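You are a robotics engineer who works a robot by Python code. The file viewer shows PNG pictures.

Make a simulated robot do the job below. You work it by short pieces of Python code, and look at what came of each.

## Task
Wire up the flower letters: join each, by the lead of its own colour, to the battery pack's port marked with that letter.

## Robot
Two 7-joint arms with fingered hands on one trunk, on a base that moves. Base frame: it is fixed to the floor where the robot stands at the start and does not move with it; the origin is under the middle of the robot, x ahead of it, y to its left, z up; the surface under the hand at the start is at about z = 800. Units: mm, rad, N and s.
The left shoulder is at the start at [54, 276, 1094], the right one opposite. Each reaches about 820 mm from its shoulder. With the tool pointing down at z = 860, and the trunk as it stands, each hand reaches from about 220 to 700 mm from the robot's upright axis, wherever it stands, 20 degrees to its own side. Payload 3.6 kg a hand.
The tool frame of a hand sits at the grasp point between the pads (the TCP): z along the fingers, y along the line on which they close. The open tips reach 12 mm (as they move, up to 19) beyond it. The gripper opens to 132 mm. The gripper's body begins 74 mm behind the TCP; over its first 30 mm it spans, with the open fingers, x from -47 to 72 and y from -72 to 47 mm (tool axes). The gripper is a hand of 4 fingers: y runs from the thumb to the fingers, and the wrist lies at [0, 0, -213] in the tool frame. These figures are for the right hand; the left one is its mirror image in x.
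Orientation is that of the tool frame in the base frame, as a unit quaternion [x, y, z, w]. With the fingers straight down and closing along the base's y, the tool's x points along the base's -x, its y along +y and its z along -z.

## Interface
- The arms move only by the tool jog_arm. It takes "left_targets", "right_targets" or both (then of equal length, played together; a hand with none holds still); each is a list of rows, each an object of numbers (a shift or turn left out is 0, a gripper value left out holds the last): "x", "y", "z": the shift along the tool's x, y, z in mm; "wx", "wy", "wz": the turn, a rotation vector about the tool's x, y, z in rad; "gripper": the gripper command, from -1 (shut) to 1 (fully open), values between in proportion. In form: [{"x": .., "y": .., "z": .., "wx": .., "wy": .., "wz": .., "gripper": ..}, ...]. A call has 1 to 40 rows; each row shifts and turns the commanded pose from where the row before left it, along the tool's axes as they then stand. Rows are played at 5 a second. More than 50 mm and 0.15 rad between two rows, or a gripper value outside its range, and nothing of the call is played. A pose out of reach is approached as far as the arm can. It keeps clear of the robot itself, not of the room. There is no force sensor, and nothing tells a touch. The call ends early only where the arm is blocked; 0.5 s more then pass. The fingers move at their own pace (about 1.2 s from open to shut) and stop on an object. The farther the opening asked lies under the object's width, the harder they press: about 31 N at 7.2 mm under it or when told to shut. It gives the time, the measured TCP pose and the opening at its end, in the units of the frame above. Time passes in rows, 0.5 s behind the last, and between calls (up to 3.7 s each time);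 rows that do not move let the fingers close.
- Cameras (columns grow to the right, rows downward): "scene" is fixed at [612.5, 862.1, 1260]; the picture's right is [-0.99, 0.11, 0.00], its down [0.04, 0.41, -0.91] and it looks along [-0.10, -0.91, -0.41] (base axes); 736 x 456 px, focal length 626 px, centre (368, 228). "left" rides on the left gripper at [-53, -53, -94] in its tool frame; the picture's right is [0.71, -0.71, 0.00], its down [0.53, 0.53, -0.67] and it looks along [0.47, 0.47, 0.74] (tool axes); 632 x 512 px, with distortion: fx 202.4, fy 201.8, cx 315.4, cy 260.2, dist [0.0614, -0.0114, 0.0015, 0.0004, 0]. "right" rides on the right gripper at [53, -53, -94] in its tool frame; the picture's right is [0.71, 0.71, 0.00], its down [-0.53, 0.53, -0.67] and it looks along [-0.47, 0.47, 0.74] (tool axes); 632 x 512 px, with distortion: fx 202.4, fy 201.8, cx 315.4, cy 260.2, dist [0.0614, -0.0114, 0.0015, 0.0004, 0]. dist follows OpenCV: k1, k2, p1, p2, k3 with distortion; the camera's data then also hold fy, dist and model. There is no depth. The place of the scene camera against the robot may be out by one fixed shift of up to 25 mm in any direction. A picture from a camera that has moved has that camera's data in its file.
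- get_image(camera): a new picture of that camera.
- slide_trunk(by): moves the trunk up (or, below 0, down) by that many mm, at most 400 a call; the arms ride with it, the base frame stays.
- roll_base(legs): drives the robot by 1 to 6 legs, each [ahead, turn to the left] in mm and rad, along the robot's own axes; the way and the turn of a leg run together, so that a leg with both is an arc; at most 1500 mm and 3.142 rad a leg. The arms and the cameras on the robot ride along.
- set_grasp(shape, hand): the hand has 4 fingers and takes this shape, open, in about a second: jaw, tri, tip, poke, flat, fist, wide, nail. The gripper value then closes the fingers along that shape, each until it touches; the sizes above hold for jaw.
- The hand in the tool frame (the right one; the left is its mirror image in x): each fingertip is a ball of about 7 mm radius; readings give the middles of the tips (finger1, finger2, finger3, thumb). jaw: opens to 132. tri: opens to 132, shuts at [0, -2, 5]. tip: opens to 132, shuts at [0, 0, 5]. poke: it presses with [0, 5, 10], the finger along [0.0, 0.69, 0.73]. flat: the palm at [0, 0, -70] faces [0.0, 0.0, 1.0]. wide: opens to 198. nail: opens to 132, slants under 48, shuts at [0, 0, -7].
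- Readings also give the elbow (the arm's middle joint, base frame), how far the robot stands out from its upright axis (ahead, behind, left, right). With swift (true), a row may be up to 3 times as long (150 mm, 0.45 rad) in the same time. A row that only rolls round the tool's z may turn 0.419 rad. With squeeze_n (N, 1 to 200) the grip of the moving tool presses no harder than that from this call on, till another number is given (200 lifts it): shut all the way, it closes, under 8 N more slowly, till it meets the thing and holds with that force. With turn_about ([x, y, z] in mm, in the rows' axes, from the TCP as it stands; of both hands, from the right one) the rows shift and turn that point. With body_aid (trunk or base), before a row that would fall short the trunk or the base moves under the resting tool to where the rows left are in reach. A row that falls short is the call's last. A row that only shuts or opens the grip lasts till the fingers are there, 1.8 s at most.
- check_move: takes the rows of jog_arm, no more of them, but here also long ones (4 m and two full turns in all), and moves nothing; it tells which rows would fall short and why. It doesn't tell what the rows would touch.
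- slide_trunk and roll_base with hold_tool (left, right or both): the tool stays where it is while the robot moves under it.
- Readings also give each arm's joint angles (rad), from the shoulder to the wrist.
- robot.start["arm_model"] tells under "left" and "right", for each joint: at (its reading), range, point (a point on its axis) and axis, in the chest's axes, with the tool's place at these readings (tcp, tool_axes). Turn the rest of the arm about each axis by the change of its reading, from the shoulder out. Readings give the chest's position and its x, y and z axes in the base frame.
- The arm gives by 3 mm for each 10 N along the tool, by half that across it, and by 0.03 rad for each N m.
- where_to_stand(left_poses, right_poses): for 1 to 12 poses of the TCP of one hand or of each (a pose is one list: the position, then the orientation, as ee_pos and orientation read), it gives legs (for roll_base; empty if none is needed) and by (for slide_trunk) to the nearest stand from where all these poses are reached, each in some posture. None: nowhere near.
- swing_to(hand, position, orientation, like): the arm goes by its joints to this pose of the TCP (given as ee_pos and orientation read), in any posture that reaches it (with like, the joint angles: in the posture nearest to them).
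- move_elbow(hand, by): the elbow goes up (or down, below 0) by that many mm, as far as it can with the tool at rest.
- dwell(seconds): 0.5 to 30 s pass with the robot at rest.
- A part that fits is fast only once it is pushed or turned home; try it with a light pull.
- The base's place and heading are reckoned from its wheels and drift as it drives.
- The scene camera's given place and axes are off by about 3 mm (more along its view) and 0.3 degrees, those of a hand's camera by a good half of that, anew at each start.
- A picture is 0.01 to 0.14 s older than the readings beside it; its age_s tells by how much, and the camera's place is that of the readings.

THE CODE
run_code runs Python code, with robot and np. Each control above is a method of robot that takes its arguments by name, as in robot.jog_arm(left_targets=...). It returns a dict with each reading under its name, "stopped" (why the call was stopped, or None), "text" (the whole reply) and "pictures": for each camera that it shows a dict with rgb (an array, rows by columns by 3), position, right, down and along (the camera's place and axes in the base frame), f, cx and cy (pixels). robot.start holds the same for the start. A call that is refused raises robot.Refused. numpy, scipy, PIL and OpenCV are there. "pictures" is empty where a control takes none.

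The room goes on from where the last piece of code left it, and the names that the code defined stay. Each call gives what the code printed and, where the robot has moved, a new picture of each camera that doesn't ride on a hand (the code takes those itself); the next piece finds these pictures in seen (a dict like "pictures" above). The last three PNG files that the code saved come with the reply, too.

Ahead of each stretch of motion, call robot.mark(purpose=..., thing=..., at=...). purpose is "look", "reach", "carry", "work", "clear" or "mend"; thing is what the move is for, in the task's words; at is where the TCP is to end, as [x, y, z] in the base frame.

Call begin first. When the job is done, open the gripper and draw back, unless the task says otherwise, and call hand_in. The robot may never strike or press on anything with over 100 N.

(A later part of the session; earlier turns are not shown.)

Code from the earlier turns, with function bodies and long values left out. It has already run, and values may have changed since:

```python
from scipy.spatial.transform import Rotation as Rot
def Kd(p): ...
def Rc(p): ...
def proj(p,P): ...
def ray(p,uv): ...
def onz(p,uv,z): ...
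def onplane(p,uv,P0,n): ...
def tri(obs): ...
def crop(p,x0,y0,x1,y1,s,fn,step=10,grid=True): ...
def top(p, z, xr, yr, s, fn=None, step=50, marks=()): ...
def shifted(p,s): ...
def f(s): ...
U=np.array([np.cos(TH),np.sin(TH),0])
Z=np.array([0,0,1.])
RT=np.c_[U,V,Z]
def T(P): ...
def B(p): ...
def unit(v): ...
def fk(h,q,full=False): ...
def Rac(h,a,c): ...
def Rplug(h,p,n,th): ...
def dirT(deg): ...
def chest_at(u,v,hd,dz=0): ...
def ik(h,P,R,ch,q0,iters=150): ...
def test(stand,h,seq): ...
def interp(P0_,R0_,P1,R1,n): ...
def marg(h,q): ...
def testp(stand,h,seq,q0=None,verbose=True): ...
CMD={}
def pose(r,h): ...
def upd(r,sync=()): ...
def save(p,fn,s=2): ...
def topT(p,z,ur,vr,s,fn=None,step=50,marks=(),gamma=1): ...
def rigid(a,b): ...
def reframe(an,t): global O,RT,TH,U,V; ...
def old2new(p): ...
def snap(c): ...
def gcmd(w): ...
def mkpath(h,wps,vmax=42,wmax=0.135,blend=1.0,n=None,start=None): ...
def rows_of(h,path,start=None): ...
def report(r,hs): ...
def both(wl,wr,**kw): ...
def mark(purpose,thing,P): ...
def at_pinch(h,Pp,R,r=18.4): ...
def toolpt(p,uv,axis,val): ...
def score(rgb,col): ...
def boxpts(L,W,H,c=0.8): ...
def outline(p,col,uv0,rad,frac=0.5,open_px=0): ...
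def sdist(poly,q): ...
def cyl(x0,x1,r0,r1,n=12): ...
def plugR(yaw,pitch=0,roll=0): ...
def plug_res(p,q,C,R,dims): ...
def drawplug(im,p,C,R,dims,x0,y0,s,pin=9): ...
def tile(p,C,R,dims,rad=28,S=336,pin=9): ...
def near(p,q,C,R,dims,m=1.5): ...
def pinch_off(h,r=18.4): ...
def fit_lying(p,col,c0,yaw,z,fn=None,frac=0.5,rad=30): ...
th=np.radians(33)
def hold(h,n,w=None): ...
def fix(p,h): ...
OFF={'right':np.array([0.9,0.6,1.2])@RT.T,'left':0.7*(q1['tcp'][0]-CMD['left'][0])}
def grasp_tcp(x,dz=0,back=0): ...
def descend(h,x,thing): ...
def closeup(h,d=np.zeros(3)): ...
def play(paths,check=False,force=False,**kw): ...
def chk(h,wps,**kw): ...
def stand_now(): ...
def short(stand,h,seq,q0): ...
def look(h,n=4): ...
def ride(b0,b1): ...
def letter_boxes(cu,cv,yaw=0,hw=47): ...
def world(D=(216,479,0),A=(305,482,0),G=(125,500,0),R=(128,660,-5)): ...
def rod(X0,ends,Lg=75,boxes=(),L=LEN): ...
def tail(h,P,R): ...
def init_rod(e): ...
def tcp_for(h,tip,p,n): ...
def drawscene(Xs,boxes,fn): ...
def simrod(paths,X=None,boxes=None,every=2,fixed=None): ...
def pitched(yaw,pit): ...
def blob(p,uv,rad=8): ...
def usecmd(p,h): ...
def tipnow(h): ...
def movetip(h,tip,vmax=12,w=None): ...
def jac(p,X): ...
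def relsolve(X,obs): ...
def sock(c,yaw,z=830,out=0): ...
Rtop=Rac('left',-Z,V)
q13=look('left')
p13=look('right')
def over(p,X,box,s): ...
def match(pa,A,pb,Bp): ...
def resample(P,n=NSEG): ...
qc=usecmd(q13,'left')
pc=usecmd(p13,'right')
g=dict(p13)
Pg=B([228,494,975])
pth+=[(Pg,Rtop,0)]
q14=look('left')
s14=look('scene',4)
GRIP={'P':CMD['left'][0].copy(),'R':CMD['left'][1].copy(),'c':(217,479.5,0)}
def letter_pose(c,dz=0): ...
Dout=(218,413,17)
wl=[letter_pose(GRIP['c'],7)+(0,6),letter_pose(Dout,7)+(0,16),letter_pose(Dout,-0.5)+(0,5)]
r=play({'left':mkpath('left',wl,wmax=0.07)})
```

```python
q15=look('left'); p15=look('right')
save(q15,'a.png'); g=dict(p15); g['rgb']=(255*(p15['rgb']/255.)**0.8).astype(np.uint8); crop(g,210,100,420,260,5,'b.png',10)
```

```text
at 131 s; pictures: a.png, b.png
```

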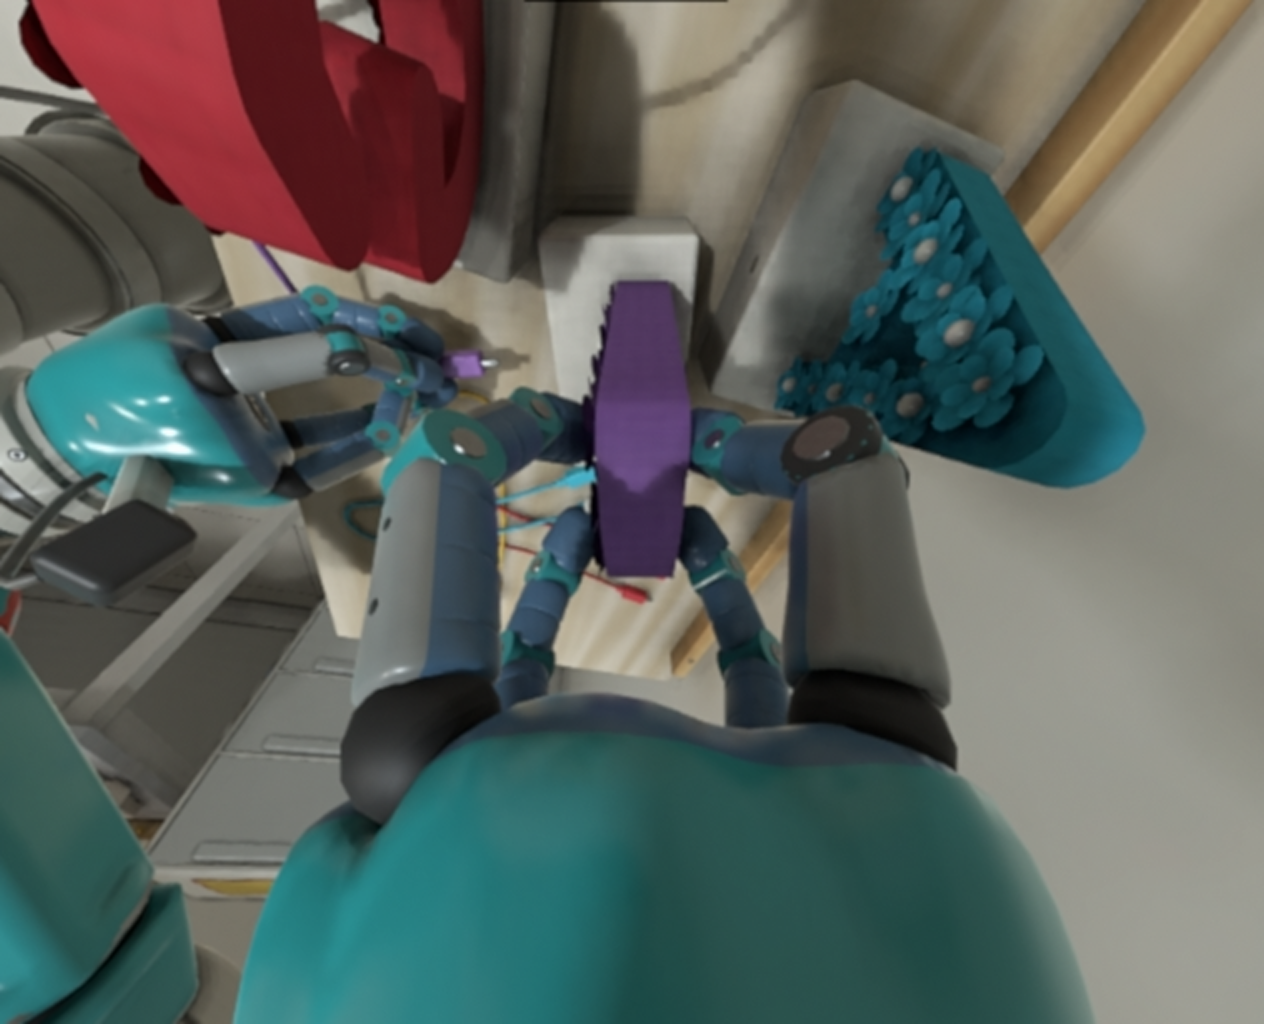

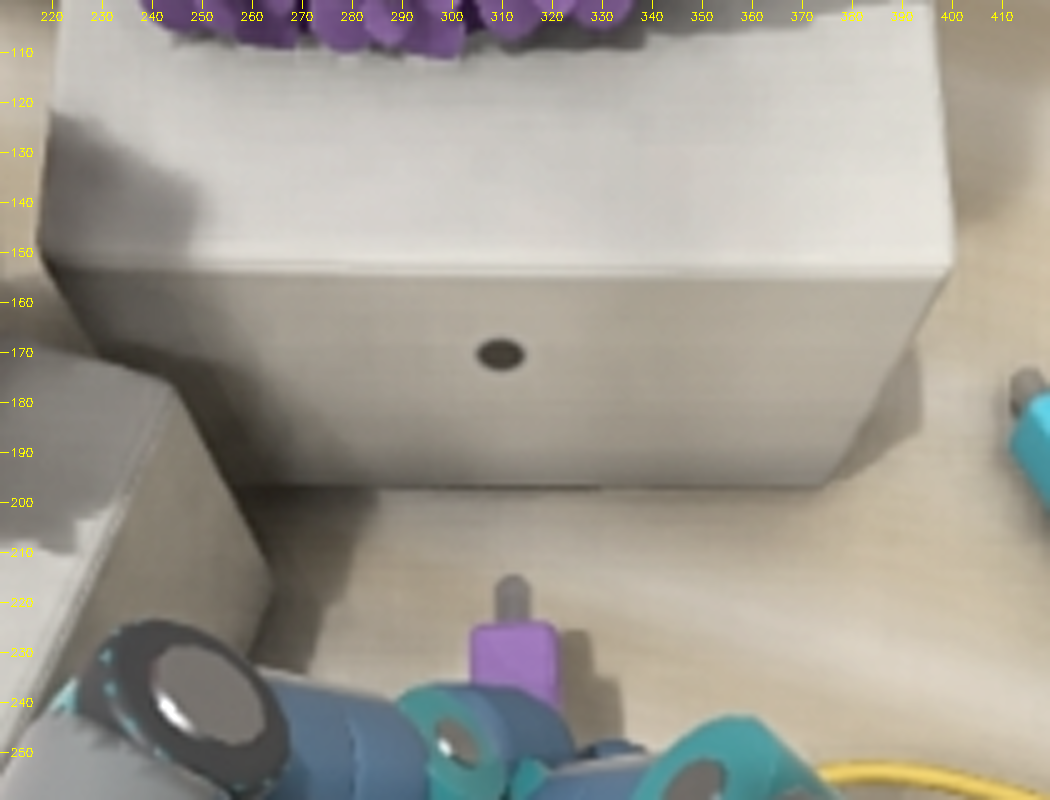

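```python
pc=usecmd(p15,'right'); qc=usecmd(q15,'left')
hs=blob(p15,(309.7,170.4),9); print(hs)
bl,br=onz(pc,(270,196.9),800),onz(pc,(370,196.8),800); print('bottom',T(bl),T(br),np.degrees(np.arctan2(-(T(bl)-T(br))[0],(T(bl)-T(br))[1])))
n_=unit(np.cross(bl-br,Z))
for uv in ((217.3,151.5),(400.3,153.5),(310,154.3),hs[0]): print(uv,T(onplane(pc,uv,bl,n_)))
print('tip now',tipnow('right'),proj(pc,B(tipnow('right'))))
crop(q15,210,100,310,210,9,'a.png',10)
for k,a,b in (('tip',(312.2,214.9),(247.3,181)),('corner',(217.5,150.5),(270.5,118.5)),('plug top front left',(304,224.5),(239.5,175))):
    X,e=tri([(pc,a),(qc,b)]); print(k,T(X),e)
```

```text
(array([309.7, 170.5]), array([9.4, 6.1]))
bottom [178.2 443.7 800. ] [205.2 355.3 800. ] 17.026049844338218
(217.3, 151.5) [171.4 465.7 852.8]
(400.3, 153.5) [207.2 348.9 851.2]
(310, 154.3) [189.4 407.  851.3]
[309.7 170.5] [189.2 407.6 835.5]
tip now [152.9 392.7 838. ] [[314.4 216.2]]
tip [153.  394.9 838. ] [array([-0.8,  0.4]), array([0.3, 0.5])]
corner [171.  463.6 855.1] [array([ 0.9, -0.4]), array([-0.5, -0.8])]
plug top front left [144.4 398.4 837.3] [array([-1.1,  0.6]), array([0.5, 0.8])]
at 131 s; pictures: a.png
```

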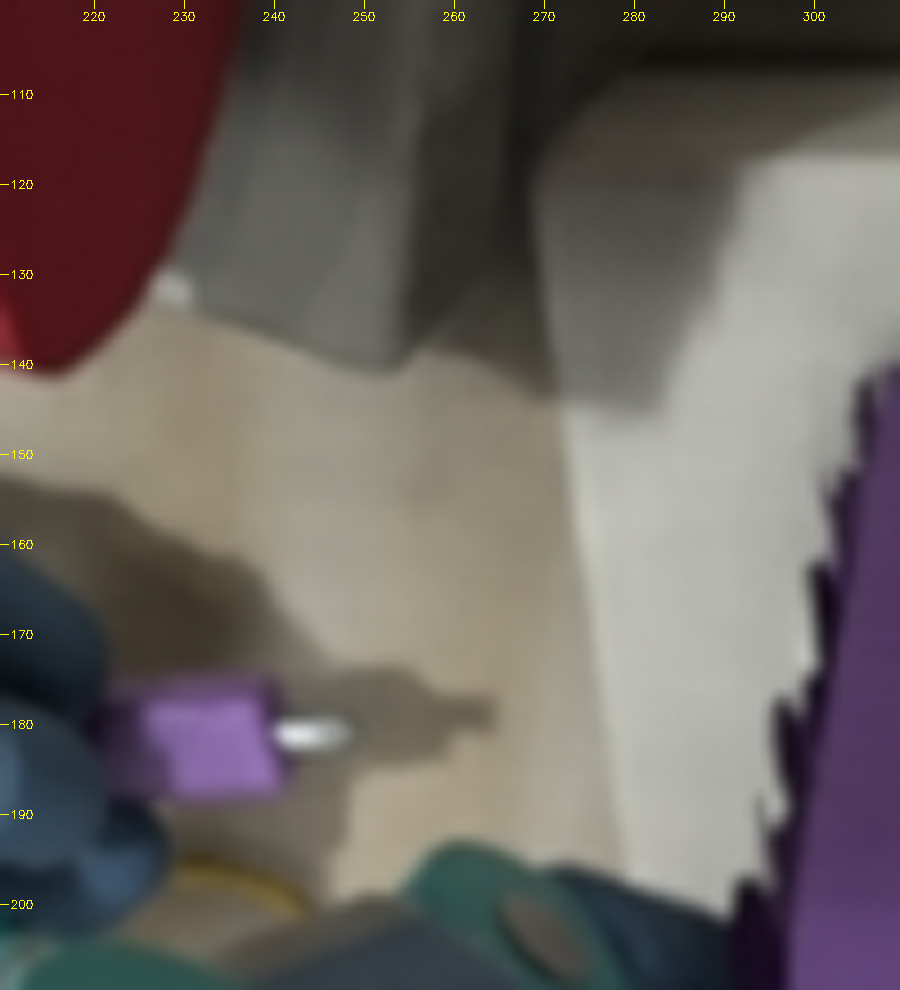

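```python
P,R=CMD['right']; pd=dirT(17); pl=dirT(107)
Pn=P+pd*33+pl*1.7
mark('carry','purple lead',Pn)
r=play({'right':mkpath('right',[(Pn,R)],vmax=10)})
p16=look('right'); q16=look('left')
crop(p16,270,160,360,260,10,'b.png',5); crop(q16,230,140,310,210,10,'a.png',10)
```

```text
right tcp [157.  397.4 854. ] err [1.2 2.1 1. ] rot [-3.  1.  2.] gap 17.4 q [ 1.8   0.03 -1.71  1.75  0.54 -1.38 -1.91] el [  56.   97. 1100.]
at 135 s; pictures: scene, b.png, a.png
```

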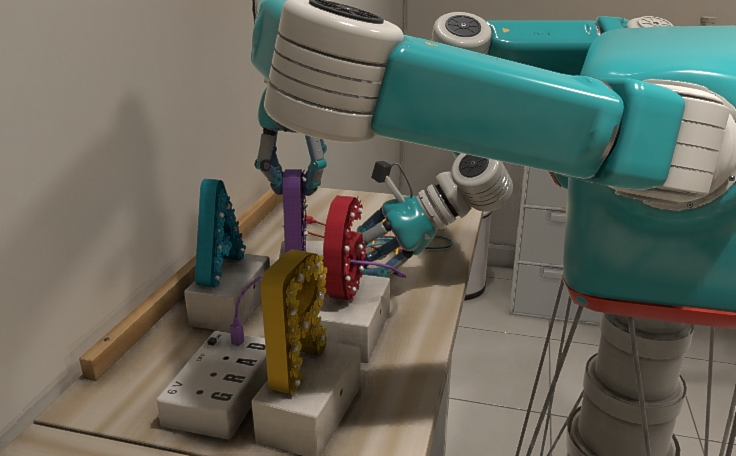

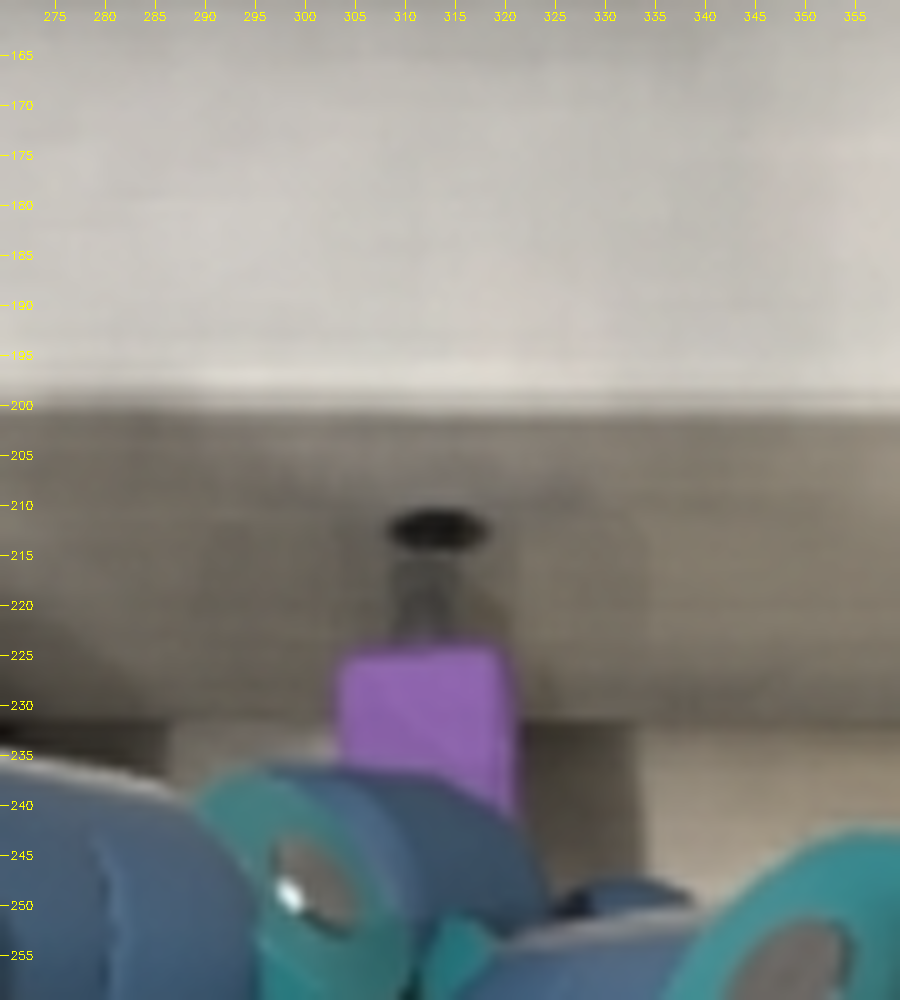

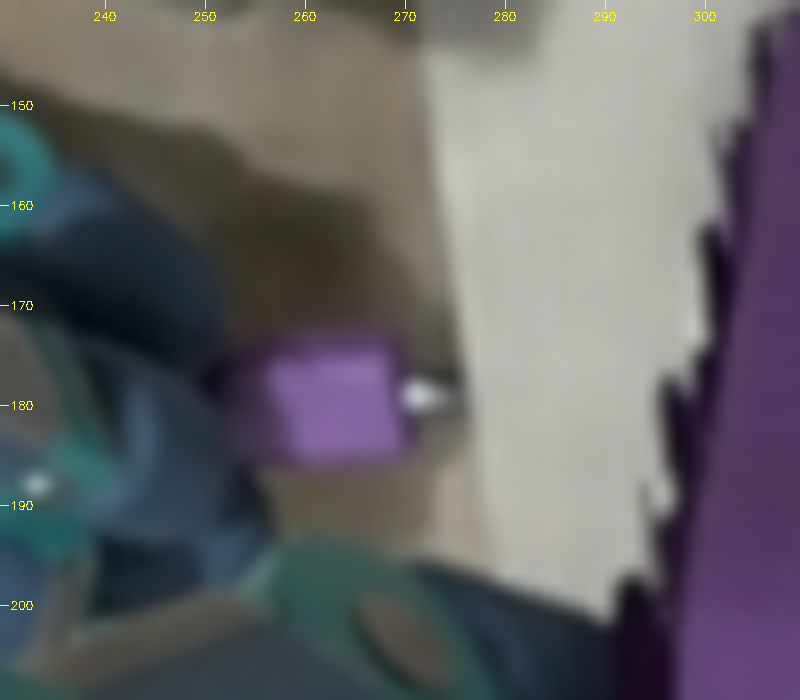

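```python
pc=usecmd(p16,'right'); qc=usecmd(q16,'left')
a=onz(qc,(276.2,179),853.5); b=onz(qc,(269.3,180),843.5); print('gap of plug face to plinth face',(a-b)@pd)
hs=blob(p16,(313.3,212.3),7); print(hs)
X,e=tri([(usecmd(p15,'right'),(309.7,170.5)),(pc,hs[0])]); print('parallax',T(X),e)
bl,br=onz(pc,(290,231.8),800),onz(pc,(360,232.2),800); n_=unit(np.cross(bl-br,Z))
for uv in ((313,201),hs[0]): print(uv,T(onplane(pc,uv,bl,n_)))
print('tip ray',[T(onz(pc,(312,214.9),z)) for z in (835,838)])
crop(p16,190,170,440,260,5,'b.png',10)
print(jac(pc,B(tipnow('right')))@np.c_[pd@RT,pl@RT,Z])
```

```text
gap of plug face to plinth face 9.590605135551565
(array([313.2, 212.6]), array([8.6, 3.6]))
parallax [183.5 405.1 843.3] [array([ 0.6, -0.1]), array([-0.7,  0.1])]
(313, 201) [187.8 406.  850.6]
[313.2 212.6] [187.7 406.1 835.3]
tip ray [array([185.9, 406.4, 835. ]), array([184.5, 405.9, 838. ])]
[[ 0.  -1.4 -0. ]
 [-1.3 -0.  -0.7]]
at 135 s; pictures: b.png
```

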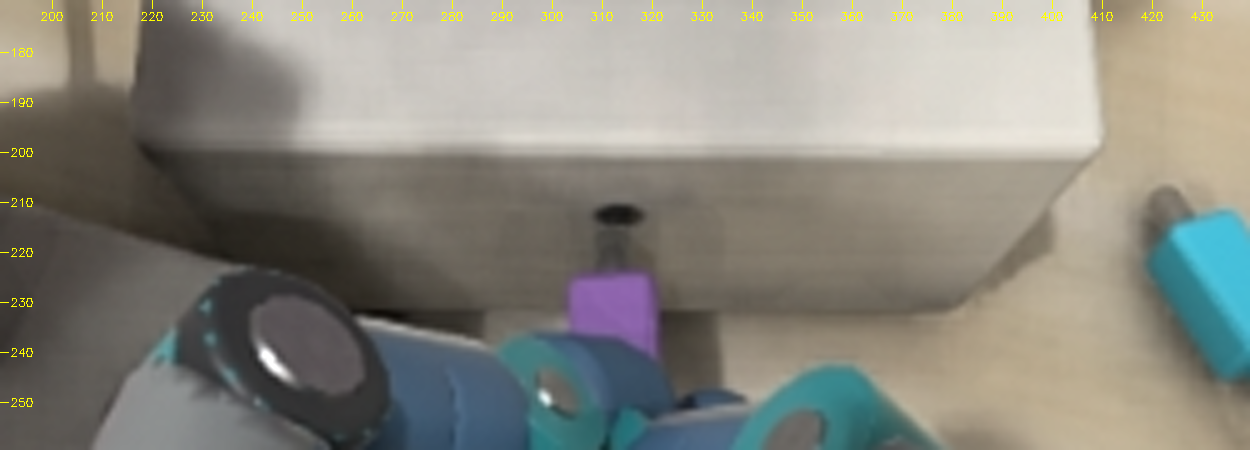

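```python
P,R=CMD['right']; dl=-pl*0.8+Z*0.3
pth=[(P+dl+pd*x,R,0) for x in (0,1.5,3,4.5,6)]
mark('work','purple lead into letter D',pth[-1][0])
r=play({'right':pth}); print(r['right_fingertips'])
p17=look('right'); q17=look('left')
crop(p17,270,160,360,260,10,'b.png',5); crop(q17,230,140,310,210,10,'a.png',10)
```

```text
right tcp [160.6 398.2 854.7] err [-1.1  1.9  1.4] rot [-1.  1.  3.] gap 17.4 q [ 1.8   0.03 -1.71  1.74  0.55 -1.37 -1.92] el [  52.   95. 1106.]
[[-15.1, -0.1, -15.0], [0.0, 13.0, 4.1], [-13.9, 0.8, 4.2], [-0.4, -1.3, -4.4]]
at 138 s; pictures: scene, b.png, a.png
```

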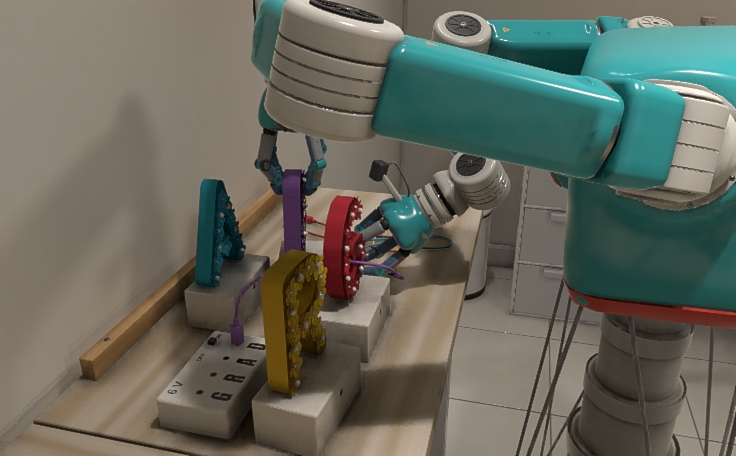

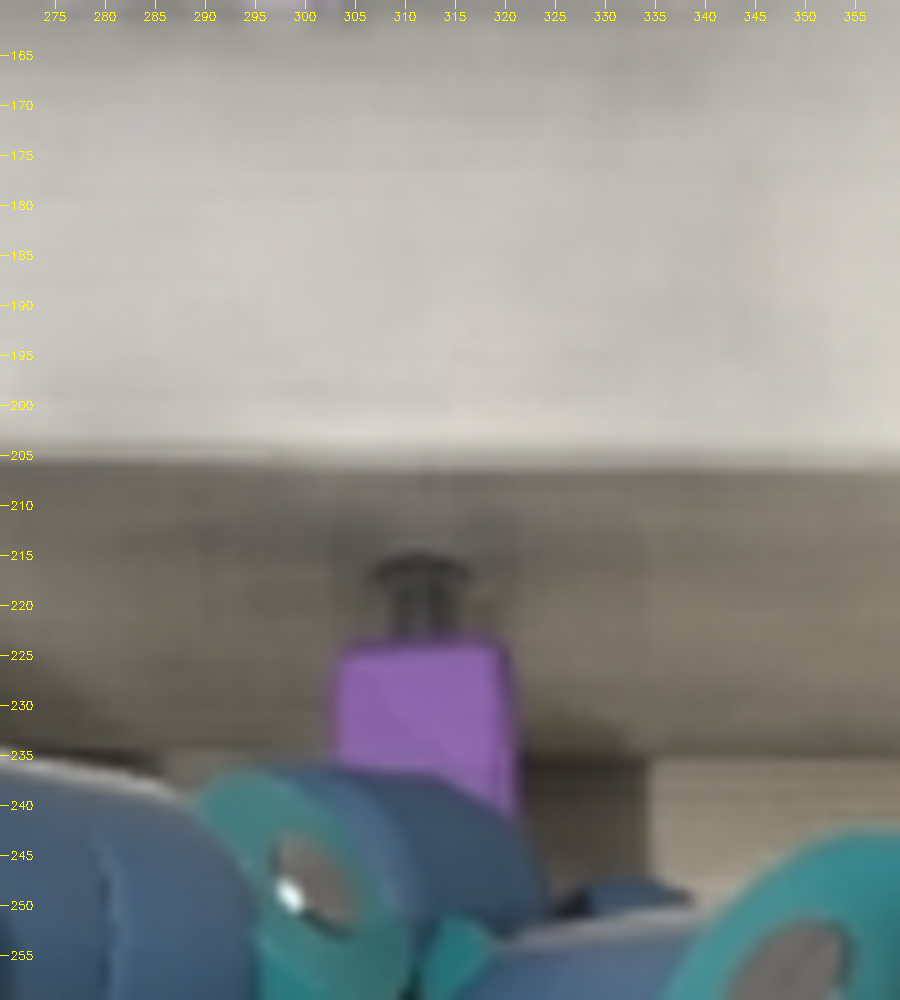

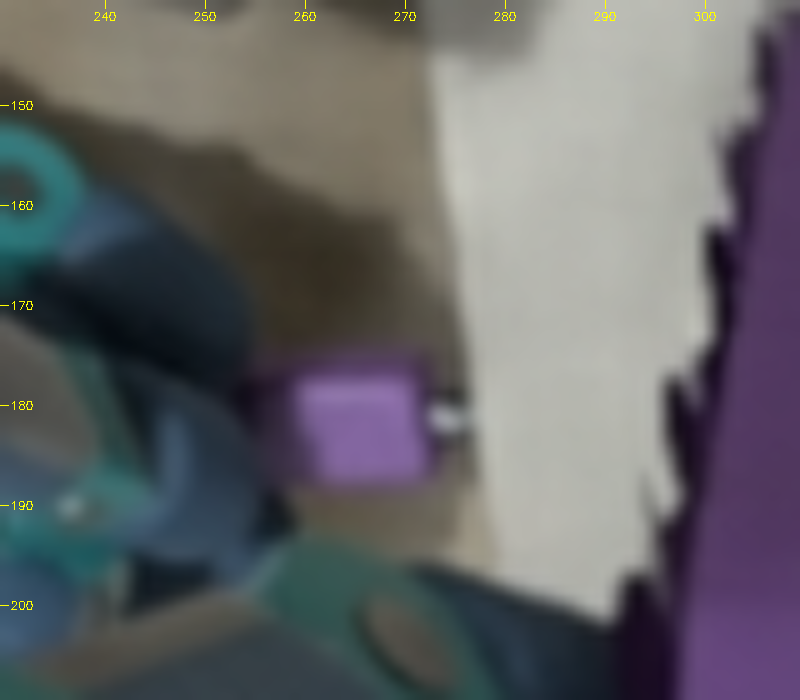

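```python
P,R=CMD['right']
pth=[(P+pd*x,R,0) for x in (1.5,3,4.5,6)]
mark('work','purple lead into letter D',pth[-1][0])
r=play({'right':pth}); print(r['right_fingertips']); report(r,['left'])
p18=look('right'); q18=look('left')
crop(p18,270,160,360,260,10,'b.png',5); crop(q18,230,140,310,210,10,'a.png',10)
```

```text
right tcp [165.5 399.5 853.8] err [-1.9  1.4  0.5] rot [-4.  2. -1.] gap 17.4 q [ 1.8   0.03 -1.71  1.72  0.55 -1.36 -1.93] el [  52.   95. 1102.]
[[-15.1, -0.1, -15.0], [0.0, 13.0, 4.1], [-13.9, 0.8, 4.2], [-0.4, -1.3, -4.4]]
left tcp [224.5 430.9 976.6] err [0.2 0.8 2.1] rot [ -1. -10.  -7.] gap 36.0 q [ 1.7   1.02 -1.3   1.72 -1.33  1.61  2.26] el [  91.  689. 1171.]
at 141 s; pictures: scene, b.png, a.png
```

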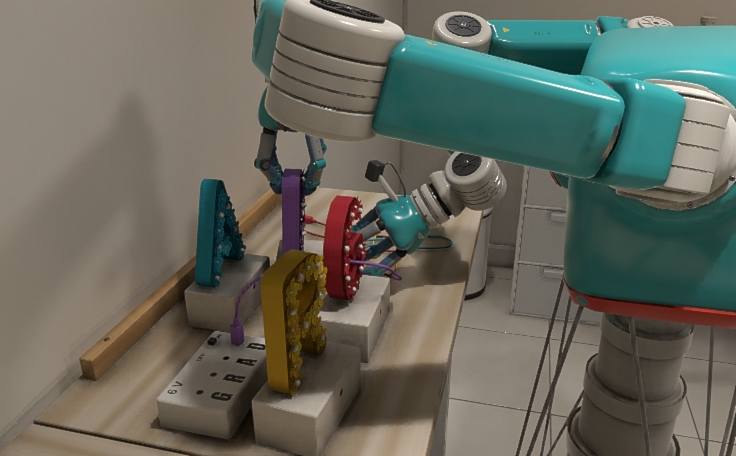

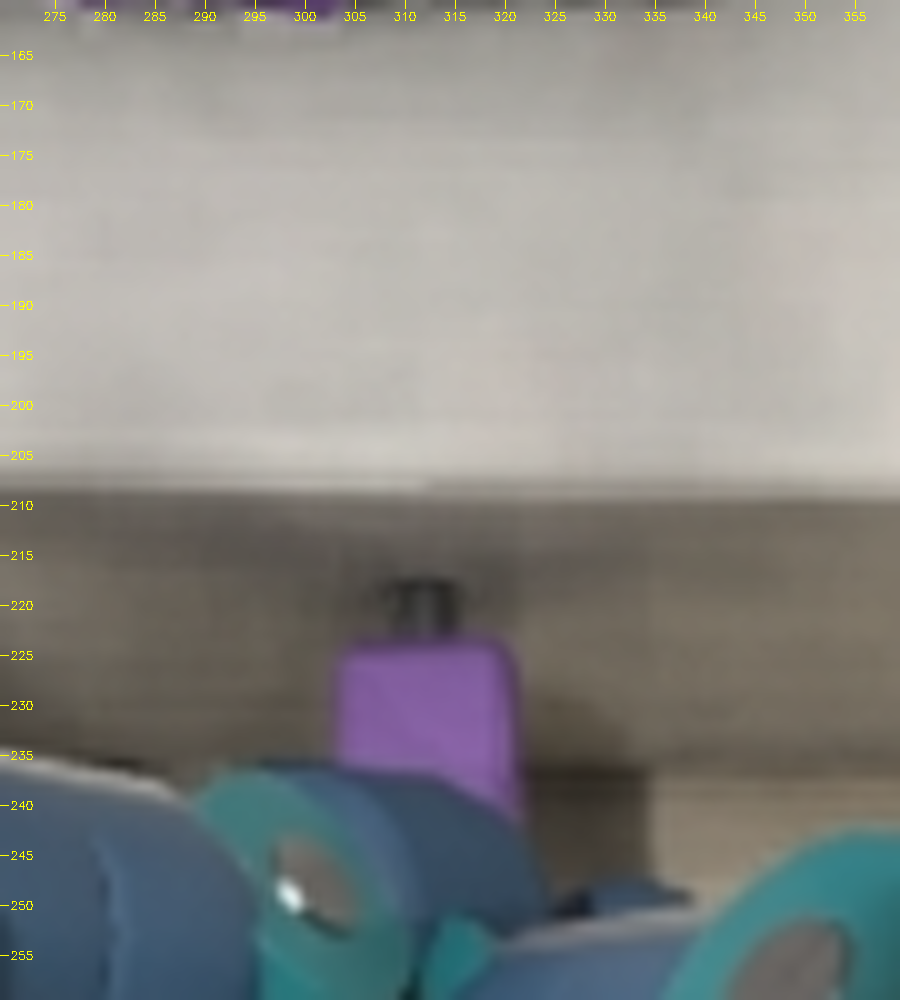

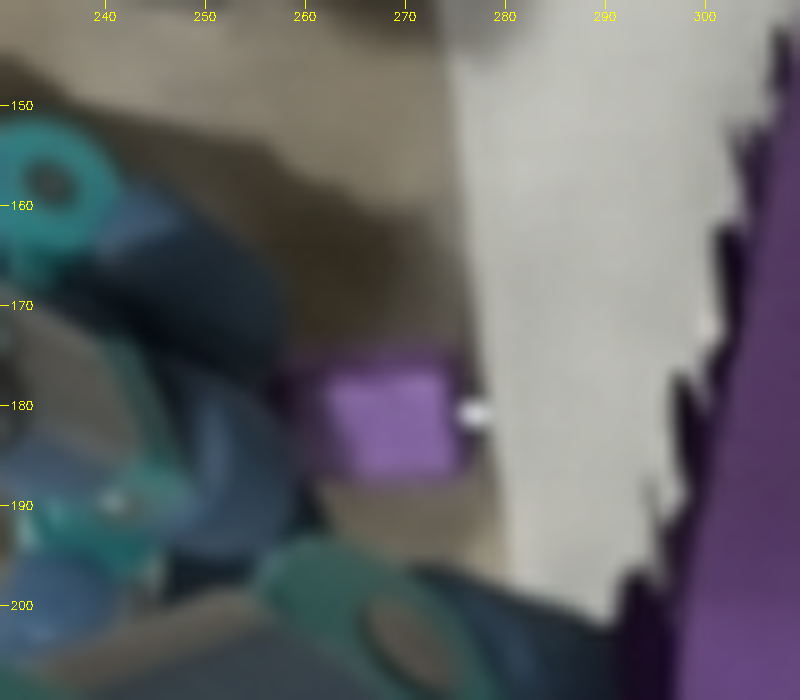

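```python
P,R=CMD['right']; Pl,Rl=CMD['left']
pr=[(P+pd*x,R,0) for x in (0,0,1.5,3,4.5,6,7.5)]
pl_=[(Pl-Z*z,Rl,0) for z in (2.5,5,5,5,5,5,5)]
mark('work','purple lead into letter D',pr[-1][0])
r=play({'right':pr,'left':pl_}); print(r['right_fingertips'])
p19=look('right'); q19=look('left')
crop(p19,270,160,360,260,10,'b.png',5); crop(q19,230,140,310,210,10,'a.png',10)
```

```text
right tcp [171.8 400.5 853.7] err [-2.8  0.2  0.4] rot [-5.  8.  1.] gap 17.4 q [ 1.8   0.03 -1.71  1.7   0.55 -1.33 -1.94] el [  52.   94. 1104.]
left tcp [224.6 431.8 976.2] err [0.4 1.8 6.7] rot [ -3. -16.  -7.] gap 35.9 q [ 1.7   1.02 -1.3   1.73 -1.33  1.61  2.26] el [  87.  688. 1170.]
[[-15.1, -0.1, -15.0], [0.0, 13.0, 4.1], [-13.9, 0.8, 4.2], [-0.4, -1.3, -4.4]]
at 146 s; pictures: scene, b.png, a.png
```

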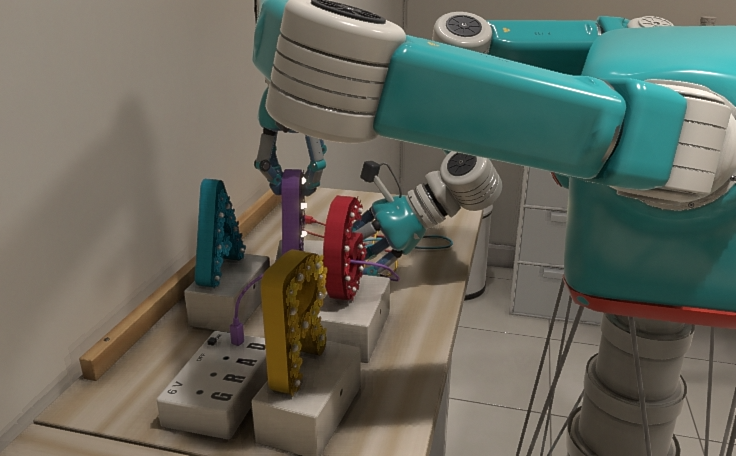

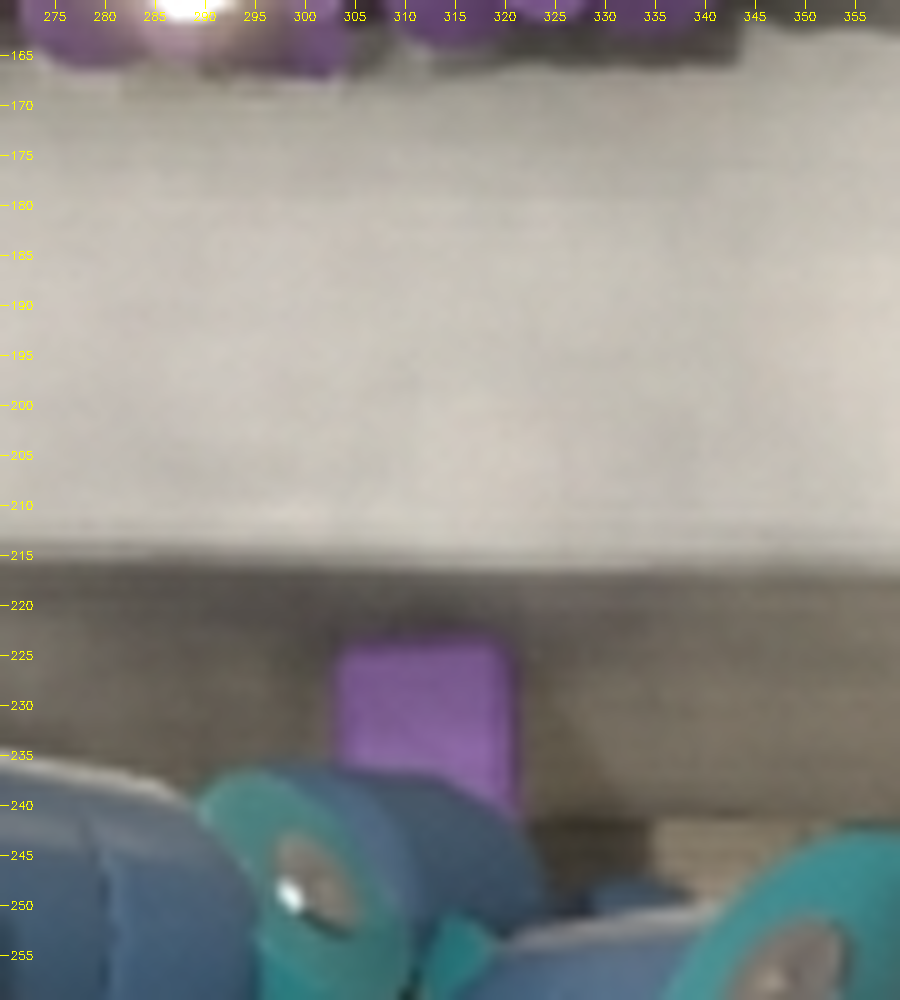

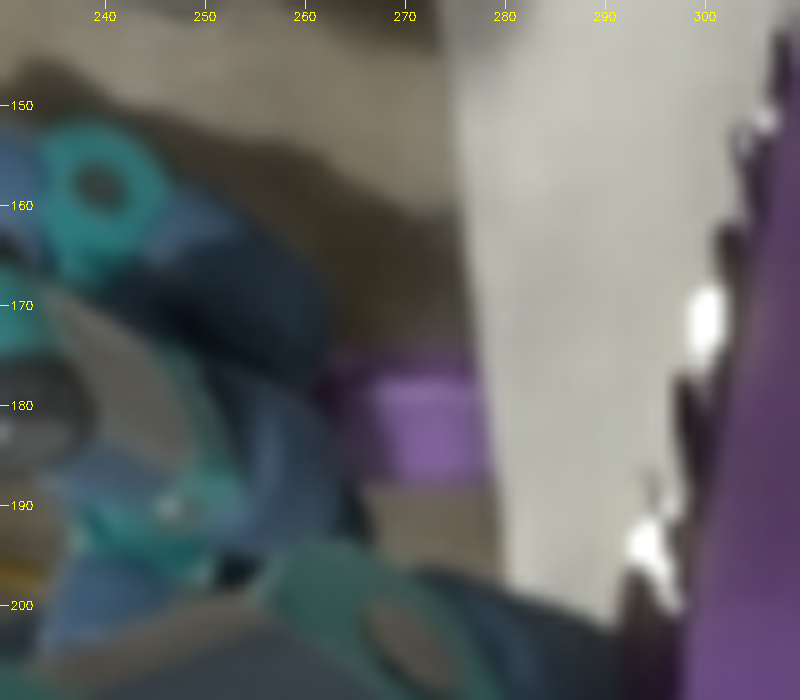

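```python
def edge_y(p,x0=285,x1=300,y0=190,y1=235):
    g=p['rgb'][y0:y1,x0:x1].astype(float).mean((1,2)); d=g[:-1]-g[1:]; k=d.argmax(); w=np.maximum(d[k-2:k+3],0)
    return y0+0.5+(w*np.arange(k-2,k+3)).sum()/w.sum()
P,R=CMD['right']
mark('work','purple lead into letter D',P+pd*2)
r=play({'right':[(P+pd*x,R,0) for x in (1,2)]}); p20=look('right')
P,R=CMD['right']
r=play({'right':[(P-pd*x,R,0) for x in (2.5,5,6.6)]}); p21=look('right')
print([round(edge_y(p,325,345),2) for p in (p16,p17,p18,p19,p20,p21)])
crop(p21,270,160,360,260,10,'b.png',5)
```

```text
right tcp [172.2 401.  853.8] err [-4.3  0.2  0.5] rot [-5.  9.  2.] gap 17.4 q [ 1.8   0.03 -1.71  1.69  0.56 -1.33 -1.95] el [  55.   94. 1103.]
right tcp [171.8 400.6 853.7] err [1.6 1.6 0.4] rot [-2.  2.  0.] gap 17.4 q [ 1.8   0.03 -1.71  1.7   0.55 -1.34 -1.94] el [  51.   94. 1105.]
[np.float64(200.31), np.float64(205.78), np.float64(209.03), np.float64(216.15), np.float64(216.26), np.float64(216.05)]
at 151 s; pictures: scene, b.png
```

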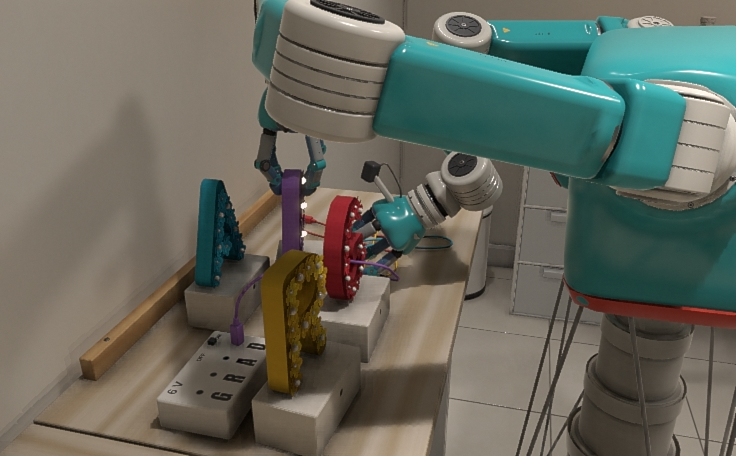

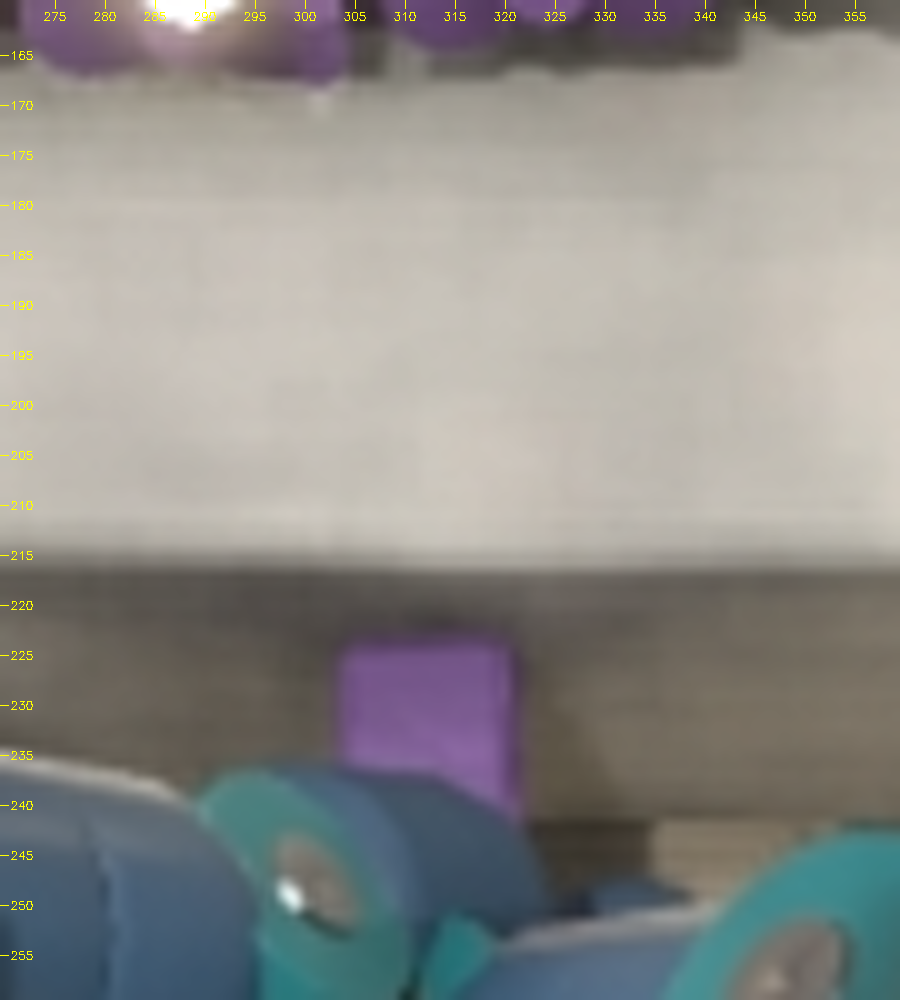

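```python
pc=usecmd(p13,'right'); pc['position']=pc['position']-Z*1.5
xT2=fit_lying(pc,'teal',[219,316],36,806,'a.png',frac=0.6); xT1=fit_lying(pc,'teal',[236,284],36,806,'b.png',frac=0.6); print(xT2,xT1)
topT(pc,806,(0,400),(100,460),2.8,'c.png');
```

```text
[218.2 310.2  39.8] [232.7 279.3  39.7]
at 151 s; pictures: a.png, b.png, c.png
```

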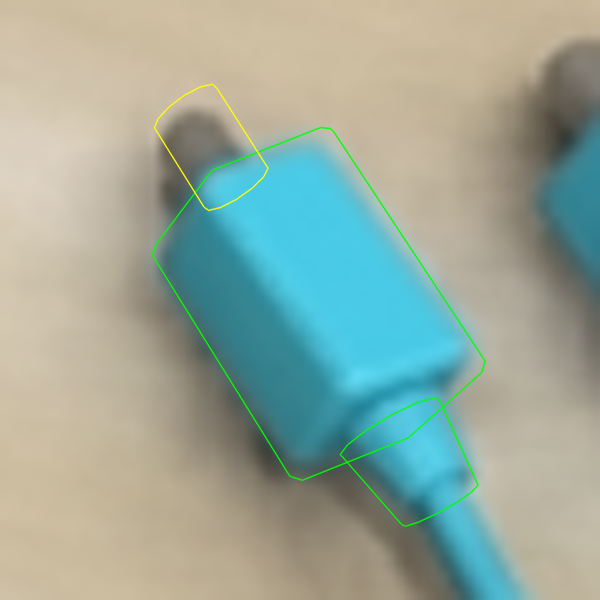

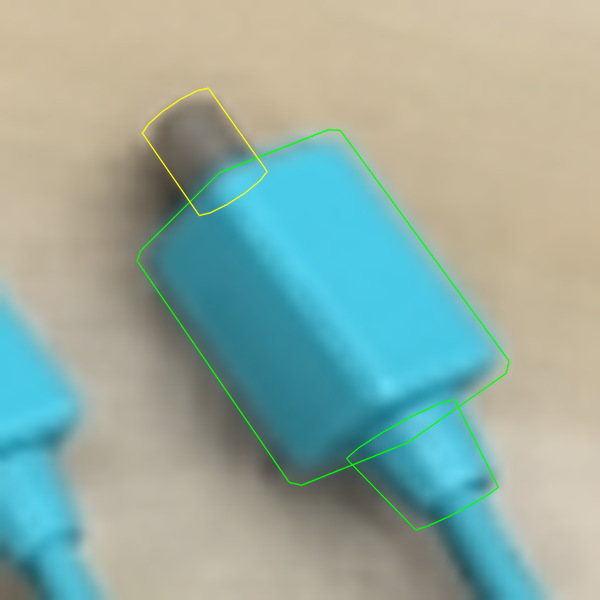

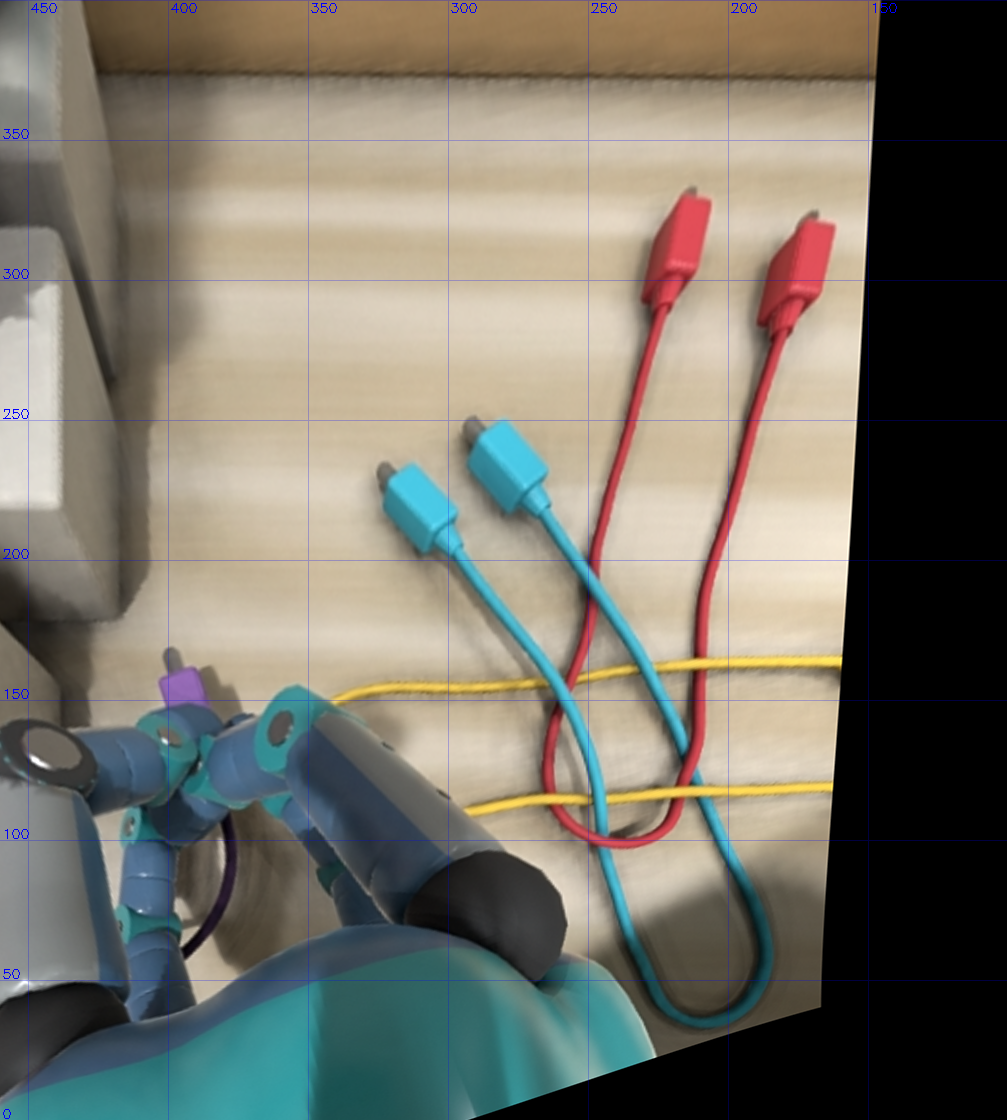

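```python
P,R=CMD['right']; a_=R[:,2]
rel=[(P+pd*0.4,R,16),(P+pd*0.4,R,26),(P,R,26),(P-a_*5,R,26),(P-a_*14+Z*3,R,26),(P-a_*26+Z*8,R,34)]
mark('clear','purple lead in letter D',rel[-1][0])
Pl,Rl=CMD['left']
r=play({'right':rel,'left':[(Pl+Z*z,Rl,0) for z in (0,0,0,2,4,5)]})
OFF['right']=np.array([1.0,1.2,0.3])@RT.T
xT1=np.array([233.5,281,38.5])
RgR=Rplug('right',dirT(xT1[2]),Z,th); preR=grasp_tcp(xT1,36,10)-OFF['right']
wr=[(B([165,320,892]),Rplug('right',dirT(28),Z,th),34),(preR,RgR,34)]
Dfin=(218,437,7)
wl=[letter_pose(Dout,8)+(0,5),letter_pose(Dfin,8)+(0,10),letter_pose(Dfin,0.5)+(0,4)]
pl_=mkpath('left',wl,wmax=0.06); pr=mkpath('right',wr,vmax=24)
mark('carry','letter D',wl[-1][0])
r=play({'left':pl_,'right':pr})
```

```text
right tcp [150.6 395.5 875.9] err [1.2 3.  0.4] rot [-2.  2.  0.] gap 34.4 q [ 1.84  0.06 -1.67  1.8   0.58 -1.41 -1.92] el [  51.   90. 1117.]
left tcp [221.8 430.9 975.2] err [-2.5  0.8  0.7] rot [ 0.  0. -5.] gap 35.6 q [ 1.7   1.02 -1.3   1.72 -1.32  1.62  2.26] el [  85.  684. 1171.]
left tcp [226.3 452.9 974.9] err [-0.8  0.2 -0.6] rot [1. 4. 3.] gap 35.7 q [ 1.68  1.07 -1.28  1.73 -1.32  1.63  2.05] el [  82.  702. 1168.]
right tcp [219.  268.4 860. ] err [ 0.6 -0.2  1. ] rot [-4.  7. -1.] gap 34.4 q [ 1.74  0.61 -1.86  1.99  0.23 -0.76 -2.1 ] el [  54.  -84. 1135.]
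at 156 s; pictures: scene
```

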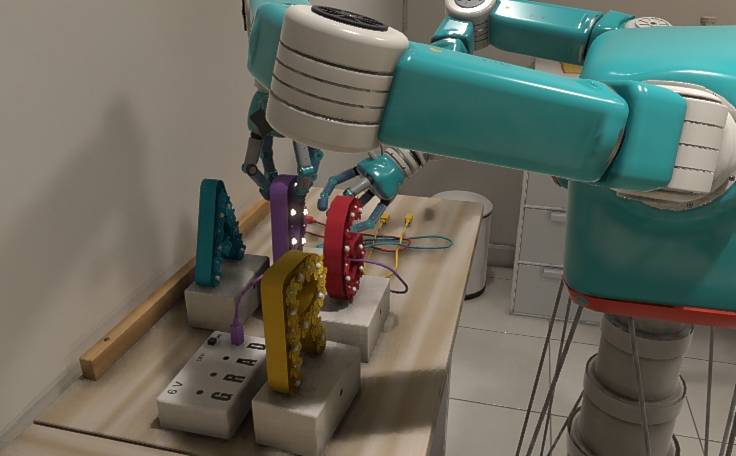

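```python
q22=look('left'); p22=look('right')
save(q22,'a.png'); save(p22,'b.png')
x=fit_lying(p22,'teal',xT1[:2],xT1[2],806,'c.png',frac=0.6,rad=24); print(x,T(p22['tcp'][0]),T(CMD['right'][0]))
qc=usecmd(q22,'left')
```

```text
[233.4 280.5  37. ] [218.9 268.9 859.7] [218.4 268.6 859. ]
at 156 s; pictures: a.png, b.png, c.png
```

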